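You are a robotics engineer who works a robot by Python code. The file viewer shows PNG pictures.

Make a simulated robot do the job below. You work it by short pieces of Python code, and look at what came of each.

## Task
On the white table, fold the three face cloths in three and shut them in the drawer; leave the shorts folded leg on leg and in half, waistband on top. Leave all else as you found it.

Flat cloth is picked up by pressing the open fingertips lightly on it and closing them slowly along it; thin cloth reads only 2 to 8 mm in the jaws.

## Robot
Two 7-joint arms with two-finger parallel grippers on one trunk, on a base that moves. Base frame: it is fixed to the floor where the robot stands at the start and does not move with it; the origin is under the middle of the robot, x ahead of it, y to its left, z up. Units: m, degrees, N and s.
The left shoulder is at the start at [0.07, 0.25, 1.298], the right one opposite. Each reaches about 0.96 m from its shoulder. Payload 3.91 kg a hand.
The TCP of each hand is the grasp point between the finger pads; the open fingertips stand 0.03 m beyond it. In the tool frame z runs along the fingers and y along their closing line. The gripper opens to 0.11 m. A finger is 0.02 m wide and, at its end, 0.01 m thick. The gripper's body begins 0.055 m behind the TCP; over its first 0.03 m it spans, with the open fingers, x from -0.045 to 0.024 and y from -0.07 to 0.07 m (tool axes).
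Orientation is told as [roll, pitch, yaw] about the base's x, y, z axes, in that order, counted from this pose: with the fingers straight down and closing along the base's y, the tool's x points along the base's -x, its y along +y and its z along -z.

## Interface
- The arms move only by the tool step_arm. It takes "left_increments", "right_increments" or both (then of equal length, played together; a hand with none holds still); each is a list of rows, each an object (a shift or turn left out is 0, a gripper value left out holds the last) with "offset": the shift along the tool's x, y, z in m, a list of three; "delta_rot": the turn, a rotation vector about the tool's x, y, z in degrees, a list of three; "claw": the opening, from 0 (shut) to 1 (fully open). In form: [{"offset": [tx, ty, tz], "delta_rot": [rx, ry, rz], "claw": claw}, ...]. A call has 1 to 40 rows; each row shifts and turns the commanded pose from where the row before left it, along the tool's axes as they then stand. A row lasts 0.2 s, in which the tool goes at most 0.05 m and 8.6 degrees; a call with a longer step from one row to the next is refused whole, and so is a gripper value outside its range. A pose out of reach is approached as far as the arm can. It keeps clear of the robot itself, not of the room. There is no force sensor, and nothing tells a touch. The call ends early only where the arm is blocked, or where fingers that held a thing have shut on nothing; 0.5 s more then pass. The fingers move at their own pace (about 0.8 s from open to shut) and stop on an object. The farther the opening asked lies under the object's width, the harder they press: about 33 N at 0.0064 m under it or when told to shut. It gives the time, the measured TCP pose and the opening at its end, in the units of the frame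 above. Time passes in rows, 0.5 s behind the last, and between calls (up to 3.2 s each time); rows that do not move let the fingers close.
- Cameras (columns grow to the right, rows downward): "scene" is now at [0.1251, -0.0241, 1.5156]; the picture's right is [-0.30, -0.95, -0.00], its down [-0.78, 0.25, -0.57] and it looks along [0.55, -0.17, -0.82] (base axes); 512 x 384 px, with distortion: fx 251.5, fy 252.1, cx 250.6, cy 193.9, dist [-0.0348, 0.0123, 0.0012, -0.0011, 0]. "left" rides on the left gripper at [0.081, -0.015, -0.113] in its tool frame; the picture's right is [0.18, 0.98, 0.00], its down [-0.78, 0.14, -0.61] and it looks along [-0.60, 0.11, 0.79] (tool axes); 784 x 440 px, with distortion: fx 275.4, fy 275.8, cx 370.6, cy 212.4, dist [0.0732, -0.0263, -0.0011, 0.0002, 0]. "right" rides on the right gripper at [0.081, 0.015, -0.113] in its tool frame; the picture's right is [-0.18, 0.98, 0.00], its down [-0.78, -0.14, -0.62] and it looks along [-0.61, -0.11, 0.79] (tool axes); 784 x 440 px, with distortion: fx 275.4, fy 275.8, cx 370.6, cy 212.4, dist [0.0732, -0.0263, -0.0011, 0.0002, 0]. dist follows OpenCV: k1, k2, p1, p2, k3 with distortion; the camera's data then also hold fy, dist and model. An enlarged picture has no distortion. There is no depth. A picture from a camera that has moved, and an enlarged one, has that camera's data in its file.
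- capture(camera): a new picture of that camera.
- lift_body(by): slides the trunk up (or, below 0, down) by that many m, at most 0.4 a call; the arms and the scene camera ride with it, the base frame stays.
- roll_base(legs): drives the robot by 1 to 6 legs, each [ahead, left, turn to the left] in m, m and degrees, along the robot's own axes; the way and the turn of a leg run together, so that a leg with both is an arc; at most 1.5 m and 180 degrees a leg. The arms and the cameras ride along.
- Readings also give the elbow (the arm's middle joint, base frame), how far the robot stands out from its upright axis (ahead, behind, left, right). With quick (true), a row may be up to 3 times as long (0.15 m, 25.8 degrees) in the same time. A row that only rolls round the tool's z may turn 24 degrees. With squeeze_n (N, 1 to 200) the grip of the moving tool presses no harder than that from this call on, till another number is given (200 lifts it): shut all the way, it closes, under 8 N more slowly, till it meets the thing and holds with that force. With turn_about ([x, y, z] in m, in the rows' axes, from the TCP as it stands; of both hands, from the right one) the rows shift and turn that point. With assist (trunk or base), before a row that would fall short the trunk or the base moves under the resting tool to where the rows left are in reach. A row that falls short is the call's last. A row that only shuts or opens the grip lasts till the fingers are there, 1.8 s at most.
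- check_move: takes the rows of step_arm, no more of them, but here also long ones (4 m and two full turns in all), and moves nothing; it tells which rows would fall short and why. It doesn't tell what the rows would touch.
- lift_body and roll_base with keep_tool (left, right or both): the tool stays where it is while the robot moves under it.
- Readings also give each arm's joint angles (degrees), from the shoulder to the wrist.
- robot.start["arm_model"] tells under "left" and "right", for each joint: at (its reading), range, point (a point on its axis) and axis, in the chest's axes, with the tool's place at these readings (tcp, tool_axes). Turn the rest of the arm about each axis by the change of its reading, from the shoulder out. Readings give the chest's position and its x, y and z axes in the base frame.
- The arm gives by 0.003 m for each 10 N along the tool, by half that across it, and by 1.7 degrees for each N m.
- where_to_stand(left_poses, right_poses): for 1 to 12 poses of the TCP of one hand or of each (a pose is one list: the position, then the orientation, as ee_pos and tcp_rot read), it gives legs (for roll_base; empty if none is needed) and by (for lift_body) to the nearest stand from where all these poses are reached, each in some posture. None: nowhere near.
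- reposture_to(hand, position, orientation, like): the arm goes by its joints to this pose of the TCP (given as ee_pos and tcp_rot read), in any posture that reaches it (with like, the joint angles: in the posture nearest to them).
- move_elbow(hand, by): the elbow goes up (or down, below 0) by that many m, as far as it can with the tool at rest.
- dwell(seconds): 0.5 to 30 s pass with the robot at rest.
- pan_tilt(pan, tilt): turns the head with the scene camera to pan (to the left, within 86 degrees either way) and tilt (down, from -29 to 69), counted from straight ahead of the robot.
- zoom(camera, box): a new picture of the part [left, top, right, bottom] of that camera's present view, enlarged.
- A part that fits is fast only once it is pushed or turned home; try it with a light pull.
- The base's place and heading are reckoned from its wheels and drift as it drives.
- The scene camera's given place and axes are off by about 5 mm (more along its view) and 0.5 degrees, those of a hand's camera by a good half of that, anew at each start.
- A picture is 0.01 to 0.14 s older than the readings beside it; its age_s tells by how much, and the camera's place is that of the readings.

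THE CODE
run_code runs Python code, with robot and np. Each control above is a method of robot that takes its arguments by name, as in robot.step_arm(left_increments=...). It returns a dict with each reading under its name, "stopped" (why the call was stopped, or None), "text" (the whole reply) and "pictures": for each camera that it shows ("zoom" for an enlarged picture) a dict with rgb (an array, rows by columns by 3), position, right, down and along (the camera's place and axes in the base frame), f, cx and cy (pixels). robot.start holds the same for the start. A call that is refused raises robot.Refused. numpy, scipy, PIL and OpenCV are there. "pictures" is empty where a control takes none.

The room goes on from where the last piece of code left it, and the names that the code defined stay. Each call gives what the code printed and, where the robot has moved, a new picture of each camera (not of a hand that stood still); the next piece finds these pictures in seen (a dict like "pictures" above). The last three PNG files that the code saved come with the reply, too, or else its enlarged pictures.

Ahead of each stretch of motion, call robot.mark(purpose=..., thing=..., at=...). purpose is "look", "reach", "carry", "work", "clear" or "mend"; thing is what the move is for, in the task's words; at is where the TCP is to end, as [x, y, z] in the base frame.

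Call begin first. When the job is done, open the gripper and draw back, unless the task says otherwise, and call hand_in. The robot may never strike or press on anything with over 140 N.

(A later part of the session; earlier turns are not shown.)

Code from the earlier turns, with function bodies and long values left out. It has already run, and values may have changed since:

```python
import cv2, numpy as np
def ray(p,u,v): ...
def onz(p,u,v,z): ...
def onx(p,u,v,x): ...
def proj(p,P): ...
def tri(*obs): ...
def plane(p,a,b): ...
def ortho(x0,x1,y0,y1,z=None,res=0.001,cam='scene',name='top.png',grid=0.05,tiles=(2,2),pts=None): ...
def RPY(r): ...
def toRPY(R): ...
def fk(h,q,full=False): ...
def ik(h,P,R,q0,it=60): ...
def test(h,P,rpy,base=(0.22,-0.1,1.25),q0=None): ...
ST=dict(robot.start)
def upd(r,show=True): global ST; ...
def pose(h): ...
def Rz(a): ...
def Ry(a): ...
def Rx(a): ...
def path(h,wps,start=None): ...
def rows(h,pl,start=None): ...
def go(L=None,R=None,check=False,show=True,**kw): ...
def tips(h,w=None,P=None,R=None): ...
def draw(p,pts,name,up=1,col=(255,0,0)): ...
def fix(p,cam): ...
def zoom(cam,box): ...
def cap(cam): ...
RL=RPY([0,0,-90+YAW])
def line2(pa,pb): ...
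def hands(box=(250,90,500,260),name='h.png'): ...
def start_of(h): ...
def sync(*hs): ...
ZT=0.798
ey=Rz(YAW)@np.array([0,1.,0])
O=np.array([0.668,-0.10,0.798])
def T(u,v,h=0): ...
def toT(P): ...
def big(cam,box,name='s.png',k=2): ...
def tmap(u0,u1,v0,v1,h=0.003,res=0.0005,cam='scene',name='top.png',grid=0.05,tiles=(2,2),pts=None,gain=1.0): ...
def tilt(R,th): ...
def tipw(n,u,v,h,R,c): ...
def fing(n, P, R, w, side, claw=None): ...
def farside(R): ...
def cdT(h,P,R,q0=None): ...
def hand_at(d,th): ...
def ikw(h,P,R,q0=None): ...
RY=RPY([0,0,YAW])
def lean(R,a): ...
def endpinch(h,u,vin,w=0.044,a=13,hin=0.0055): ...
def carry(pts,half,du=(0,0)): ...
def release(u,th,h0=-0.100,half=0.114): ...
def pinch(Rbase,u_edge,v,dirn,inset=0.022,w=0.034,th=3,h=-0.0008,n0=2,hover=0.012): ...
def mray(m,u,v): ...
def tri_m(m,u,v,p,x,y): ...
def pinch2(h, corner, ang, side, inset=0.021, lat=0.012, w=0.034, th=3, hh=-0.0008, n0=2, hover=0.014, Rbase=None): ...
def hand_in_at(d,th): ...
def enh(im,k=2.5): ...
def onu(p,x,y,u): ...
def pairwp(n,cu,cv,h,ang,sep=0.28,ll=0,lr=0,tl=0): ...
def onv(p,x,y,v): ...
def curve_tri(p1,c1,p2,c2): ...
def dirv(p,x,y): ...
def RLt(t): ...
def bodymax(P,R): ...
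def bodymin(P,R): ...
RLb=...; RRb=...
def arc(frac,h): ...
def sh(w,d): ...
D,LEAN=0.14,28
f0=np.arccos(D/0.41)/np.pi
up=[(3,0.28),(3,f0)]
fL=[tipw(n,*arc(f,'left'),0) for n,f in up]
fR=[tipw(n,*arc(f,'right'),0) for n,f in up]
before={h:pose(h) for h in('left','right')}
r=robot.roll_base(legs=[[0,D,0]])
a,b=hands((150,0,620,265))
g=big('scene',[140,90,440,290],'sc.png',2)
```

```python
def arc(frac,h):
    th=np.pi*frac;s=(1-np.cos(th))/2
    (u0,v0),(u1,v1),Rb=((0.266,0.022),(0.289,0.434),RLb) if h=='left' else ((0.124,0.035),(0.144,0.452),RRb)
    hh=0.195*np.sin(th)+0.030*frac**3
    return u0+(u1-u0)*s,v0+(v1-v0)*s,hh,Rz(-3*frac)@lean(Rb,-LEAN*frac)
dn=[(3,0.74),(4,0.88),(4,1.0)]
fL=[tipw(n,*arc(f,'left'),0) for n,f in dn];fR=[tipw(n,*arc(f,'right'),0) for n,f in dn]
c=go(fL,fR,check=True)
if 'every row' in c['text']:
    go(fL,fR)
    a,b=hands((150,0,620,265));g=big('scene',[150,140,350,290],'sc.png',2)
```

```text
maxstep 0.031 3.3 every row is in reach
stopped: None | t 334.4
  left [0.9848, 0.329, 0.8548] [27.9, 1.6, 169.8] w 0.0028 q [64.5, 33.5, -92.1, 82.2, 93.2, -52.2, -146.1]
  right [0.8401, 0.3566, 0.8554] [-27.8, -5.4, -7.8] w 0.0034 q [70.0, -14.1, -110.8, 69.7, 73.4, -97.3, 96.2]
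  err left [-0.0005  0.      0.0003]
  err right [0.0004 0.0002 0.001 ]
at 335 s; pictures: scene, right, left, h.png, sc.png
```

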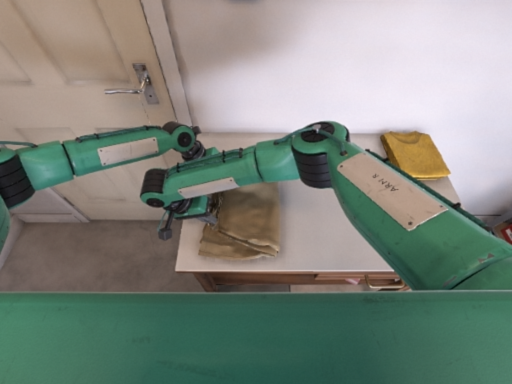

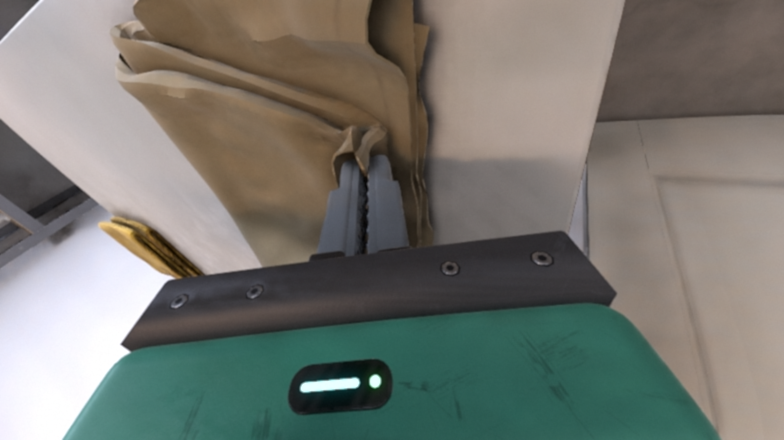

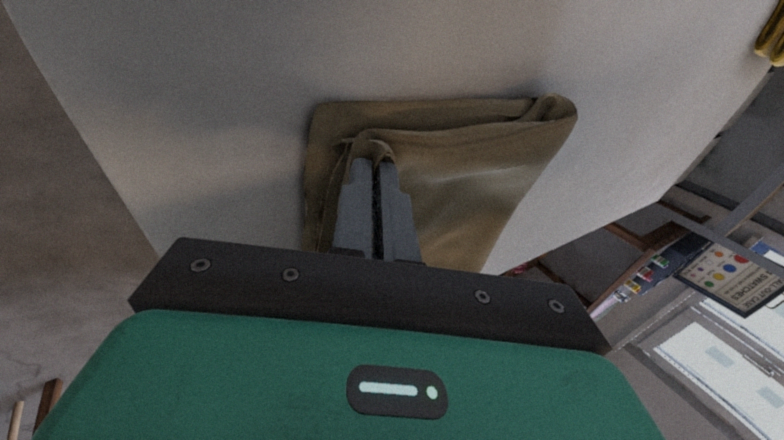

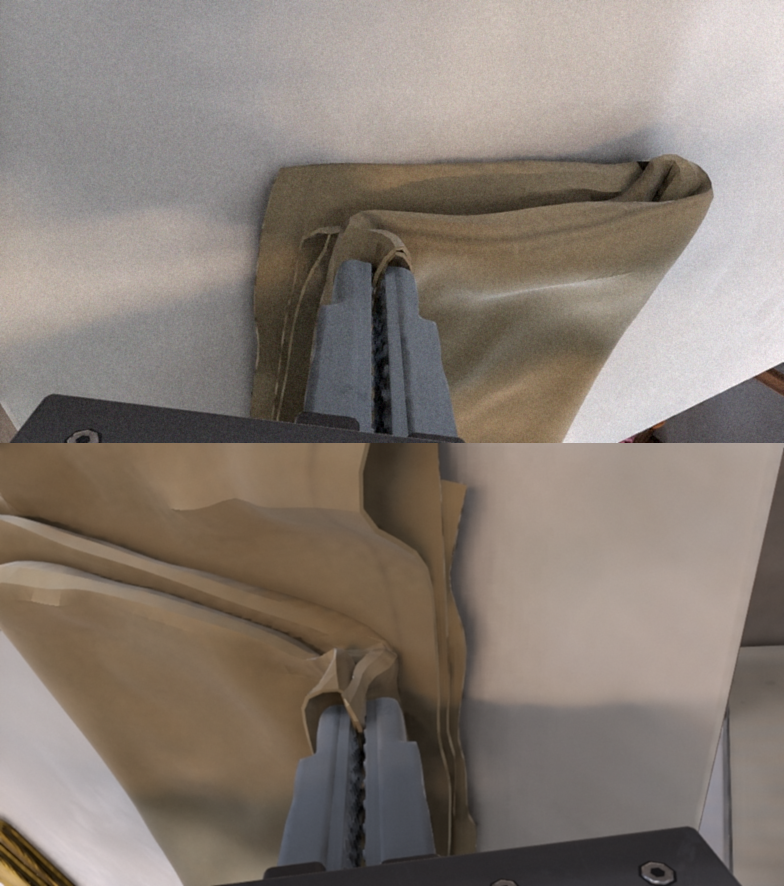

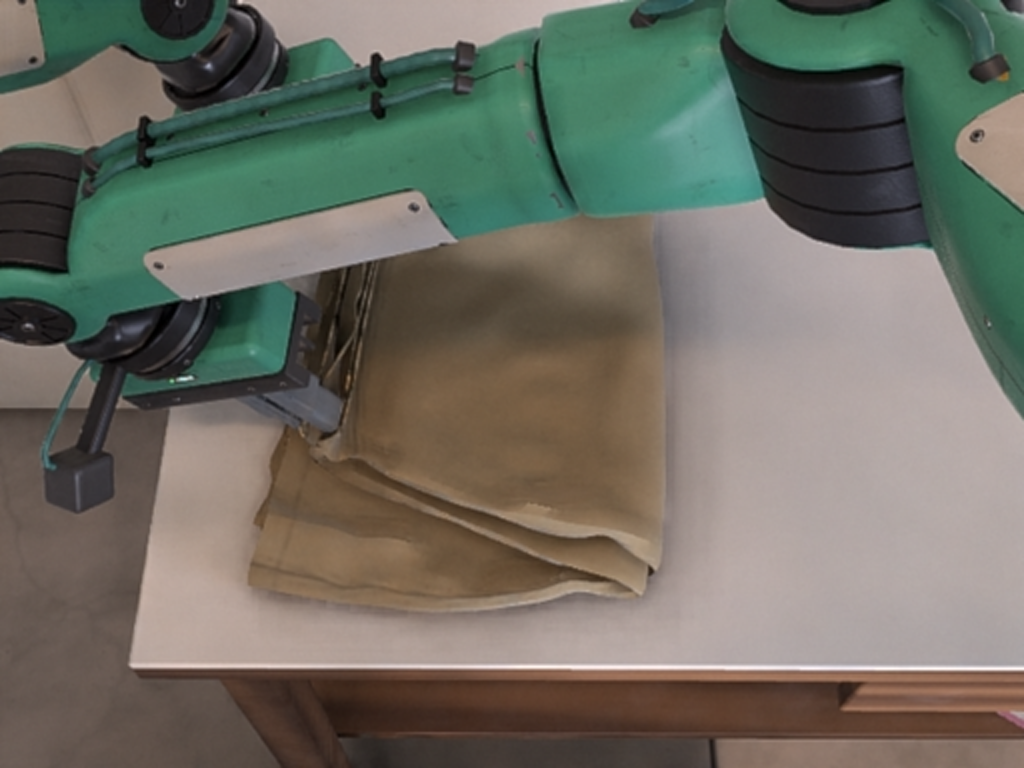

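```python
def fin(h,le,dv,hh,c,n):
    (u1,v1),Rb=((0.290,0.434),RLb) if h=='left' else ((0.144,0.452),RRb)
    return tipw(n,u1,v1+dv,hh,Rz(-3)@lean(Rb,-le),c)
for le in (50,44,38,32):
    W={h:[fin(h,le,0.006,0.027,0,3),fin(h,le,0.008,0.029,0.15,2),fin(h,le-6,0.04,0.031,0.15,3),fin(h,le-22,0.055,0.08,0.25,3)] for h in('left','right')}
    print(le);c=go(W['left'],W['right'],check=True)
    if 'every row' in c['text']: break
print([bodymin(*W[h][0][1:3]) for h in W])
```

```text
50
maxstep 0.025 7.3 right hand would fall short: row 2, 3, 7 (row 2: the arm would meet the robot's body; short by 0.003 m and 4.0 degrees; another posture of the arm reaches the last pose; with assist the robot looks for a place from which the rows are in reach)
44
maxstep 0.025 5.3 right hand would fall short: row 3, 7, 8 (row 3: the arm would meet the robot's body; short by 0.003 m and 5.0 degrees; another posture of the arm reaches the last pose; with assist the robot looks for a place from which the rows are in reach)
38
maxstep 0.024 5.3 right hand would fall short: row 7 (row 7: the arm would meet the robot's body; short by 0.006 m and 1.0 degrees; another posture of the arm reaches the last pose; with assist the robot looks for a place from which the rows are in reach)
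32
maxstep 0.024 5.3 every row is in reach
[array([0.2761, 0.5465, 0.0612]), array([0.1242, 0.5641, 0.0595])]
at 335 s; pictures: scene
```

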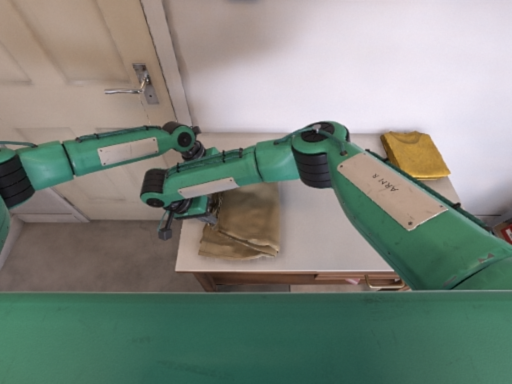

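```python
W={h:[fin(h,38,0.007,0.027,0,2),fin(h,36,0.009,0.028,0.14,2),fin(h,22,0.044,0.027,0.14,4),fin(h,10,0.06,0.085,0.25,3)] for h in('left','right')}
c=go(W['left'],W['right'],check=True)
if 'every row' in c['text']:
    robot.mark(purpose='clear',thing='shorts (folded)',at=list(map(float,W['right'][-1][1])))
    go(W['left'],W['right'])
    a,b=hands((150,0,620,265));g=big('scene',[150,140,350,290],'sc.png',2)
```

```text
maxstep 0.028 5.0 every row is in reach
stopped: None | t 338.3
  left [0.9889, 0.3778, 0.9125] [9.9, 0.7, 169.7] w 0.0279 q [75.9, 35.8, -98.6, 90.0, 84.2, -65.4, -132.5]
  right [0.8424, 0.4054, 0.9128] [-10.2, -4.6, -9.6] w 0.028 q [73.5, -10.6, -102.5, 78.8, 72.5, -88.8, 100.0]
  err left [-0.0001 -0.0022 -0.    ]
  err right [-0.     -0.0021  0.0004]
at 338 s; pictures: scene, right, left, h.png, sc.png
```

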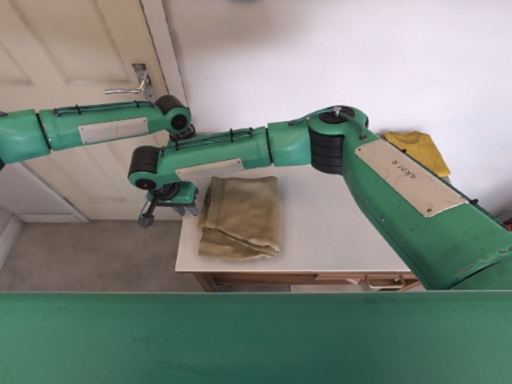

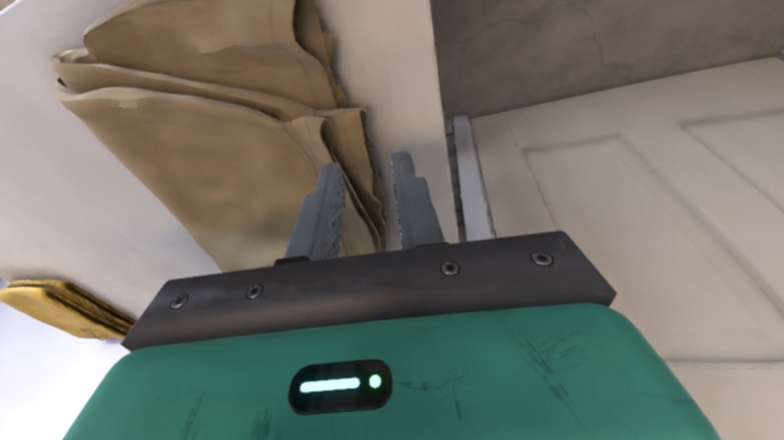

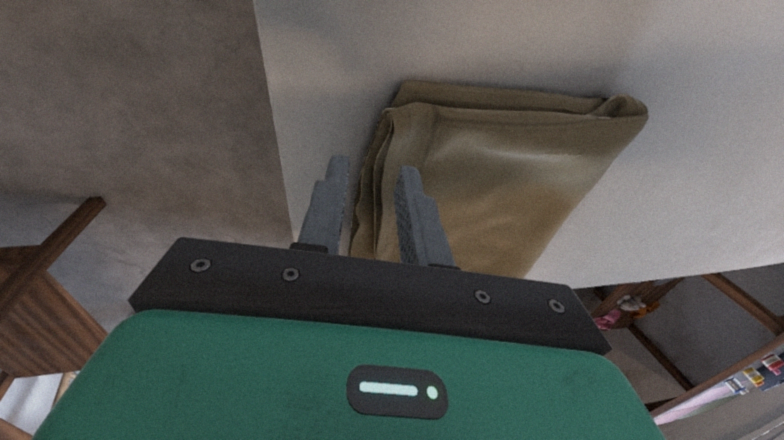

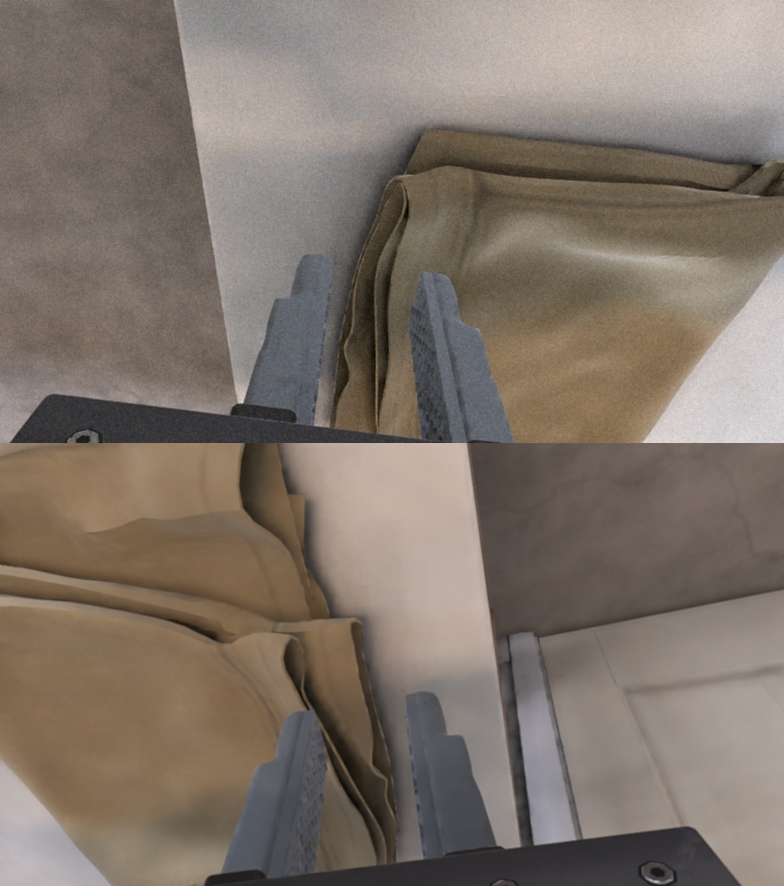

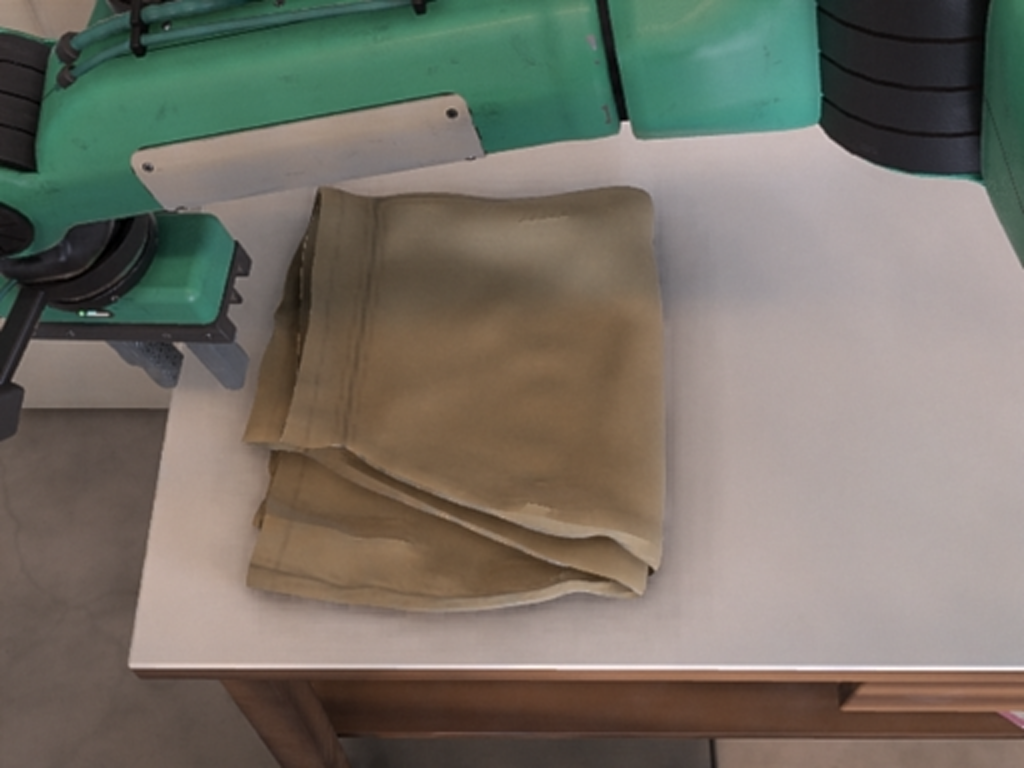

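```python
L=[tipw(3,0.275,0.515,0.15,Rz(-85)@RL,0.5),tipw(10,0.17,0.66,0.22,Rz(-50)@RL,1.0)]
R_=[tipw(3,0.135,0.46,0.15,RY,0.5),tipw(10,0.10,0.08,0.22,RY,1.0)]
c=go(L,R_,check=True)
```

```text
maxstep 0.051 5.1 every row is in reach
at 338 s; pictures: scene
```

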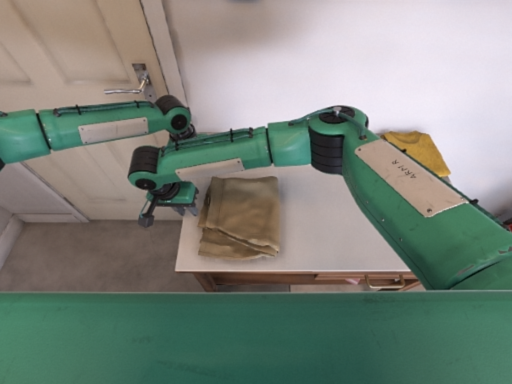

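```python
L=[tipw(3,0.275,0.515,0.15,Rz(-85)@RL,0.5),tipw(12,0.19,0.66,0.22,Rz(-50)@RL,1.0)]
R_=[tipw(3,0.135,0.46,0.15,RY,0.5),tipw(12,0.10,0.06,0.22,RY,1.0)]
c=go(L,R_,check=True)
if 'every row' in c['text']:
    robot.mark(purpose='clear',thing='shorts (folded)',at=list(map(float,R_[-1][1])))
    go(L,R_)
    g=big('scene',[160,150,320,280],'sc.png',2);m=tmap(-0.02,0.40,0.14,0.58,res=0.0005,h=0.012);g2=big('scene',[260,110,512,300],'sc2.png',2)
```

```text
maxstep 0.044 5.1 every row is in reach
stopped: None | t 342.6
  left [0.8982, 0.5451, 1.0497] [-0.1, 0.0, -143.6] w 0.1098 q [89.7, 62.7, -98.5, 116.0, 85.8, -82.2, -86.7]
  right [0.7706, -0.0483, 1.0483] [0.2, 0.0, -3.6] w 0.1099 q [82.4, 67.9, -92.4, 132.7, 81.4, -84.8, 65.6]
  err left [-0.0009 -0.0017  0.0017]
  err right [-0.001  -0.0019  0.0003]
at 343 s; pictures: scene, right, left, sc.png, top.png, sc2.png
```

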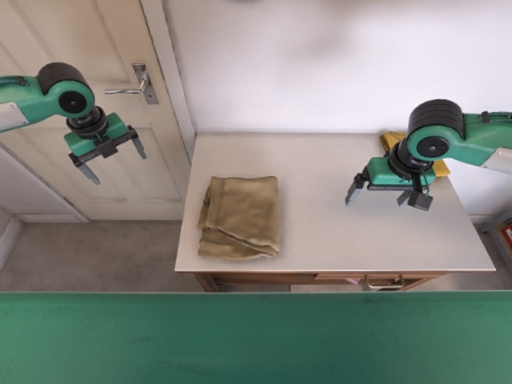

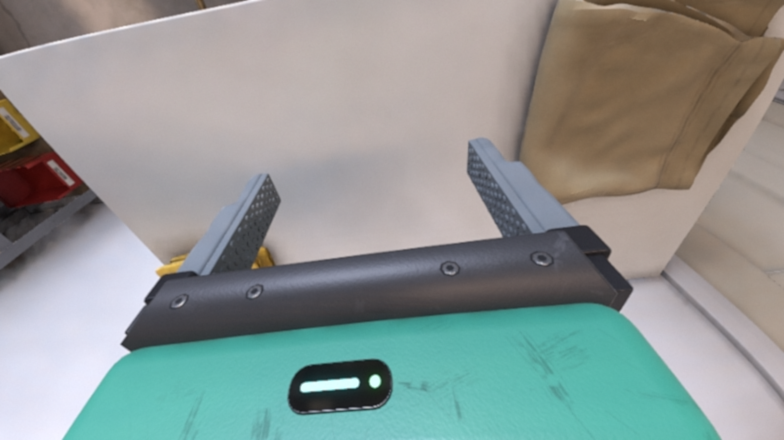

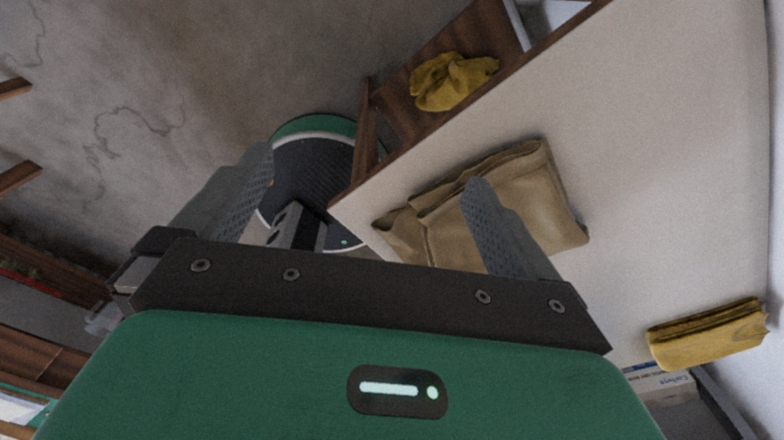

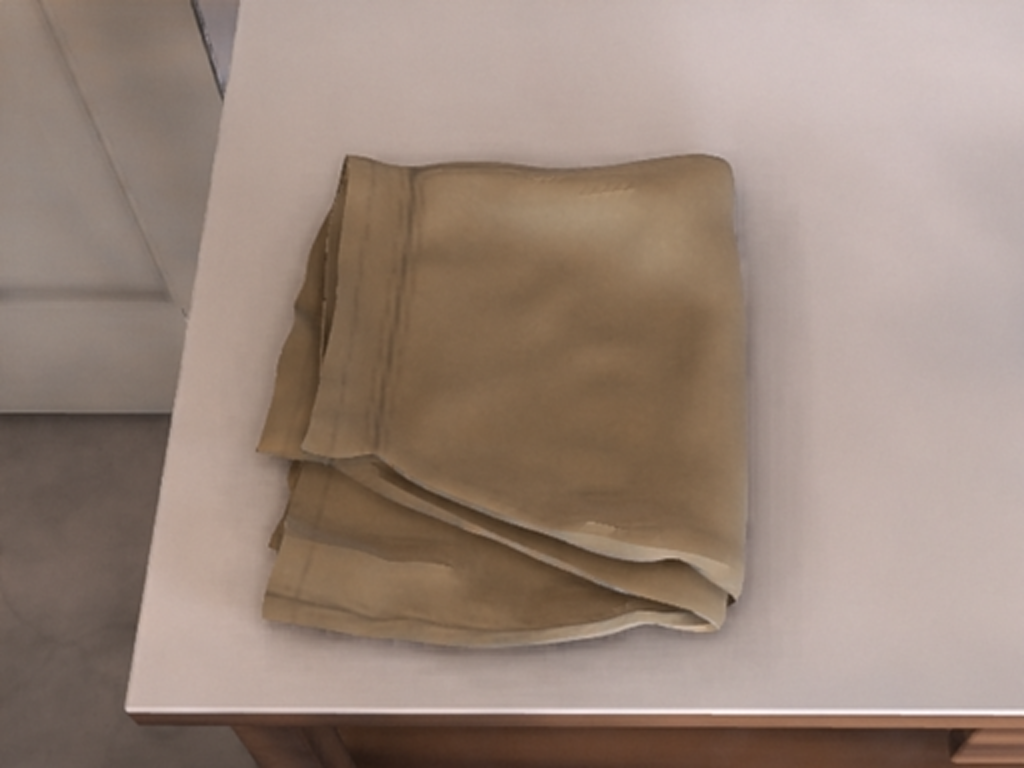

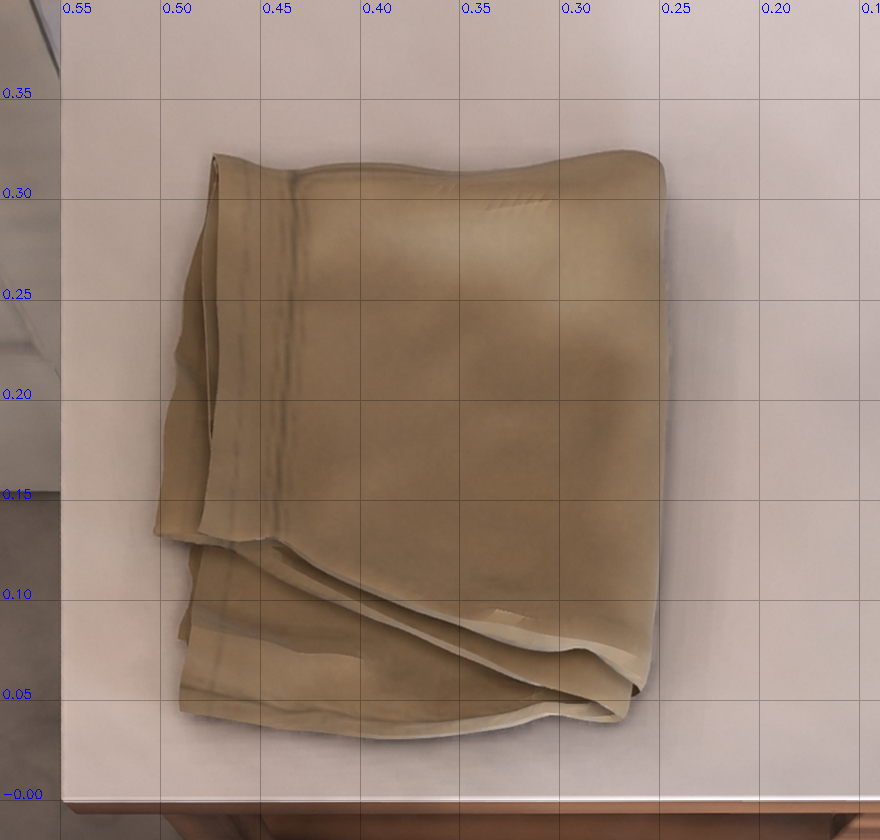

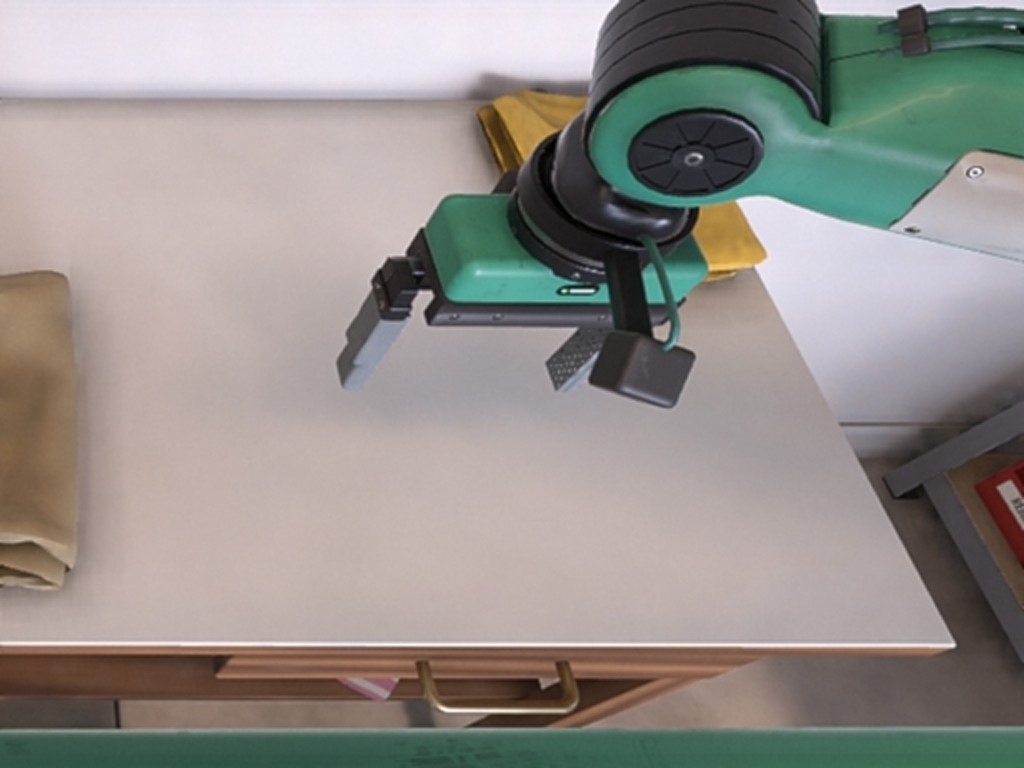

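Request:
hand_in()

```text
Handed in.
```

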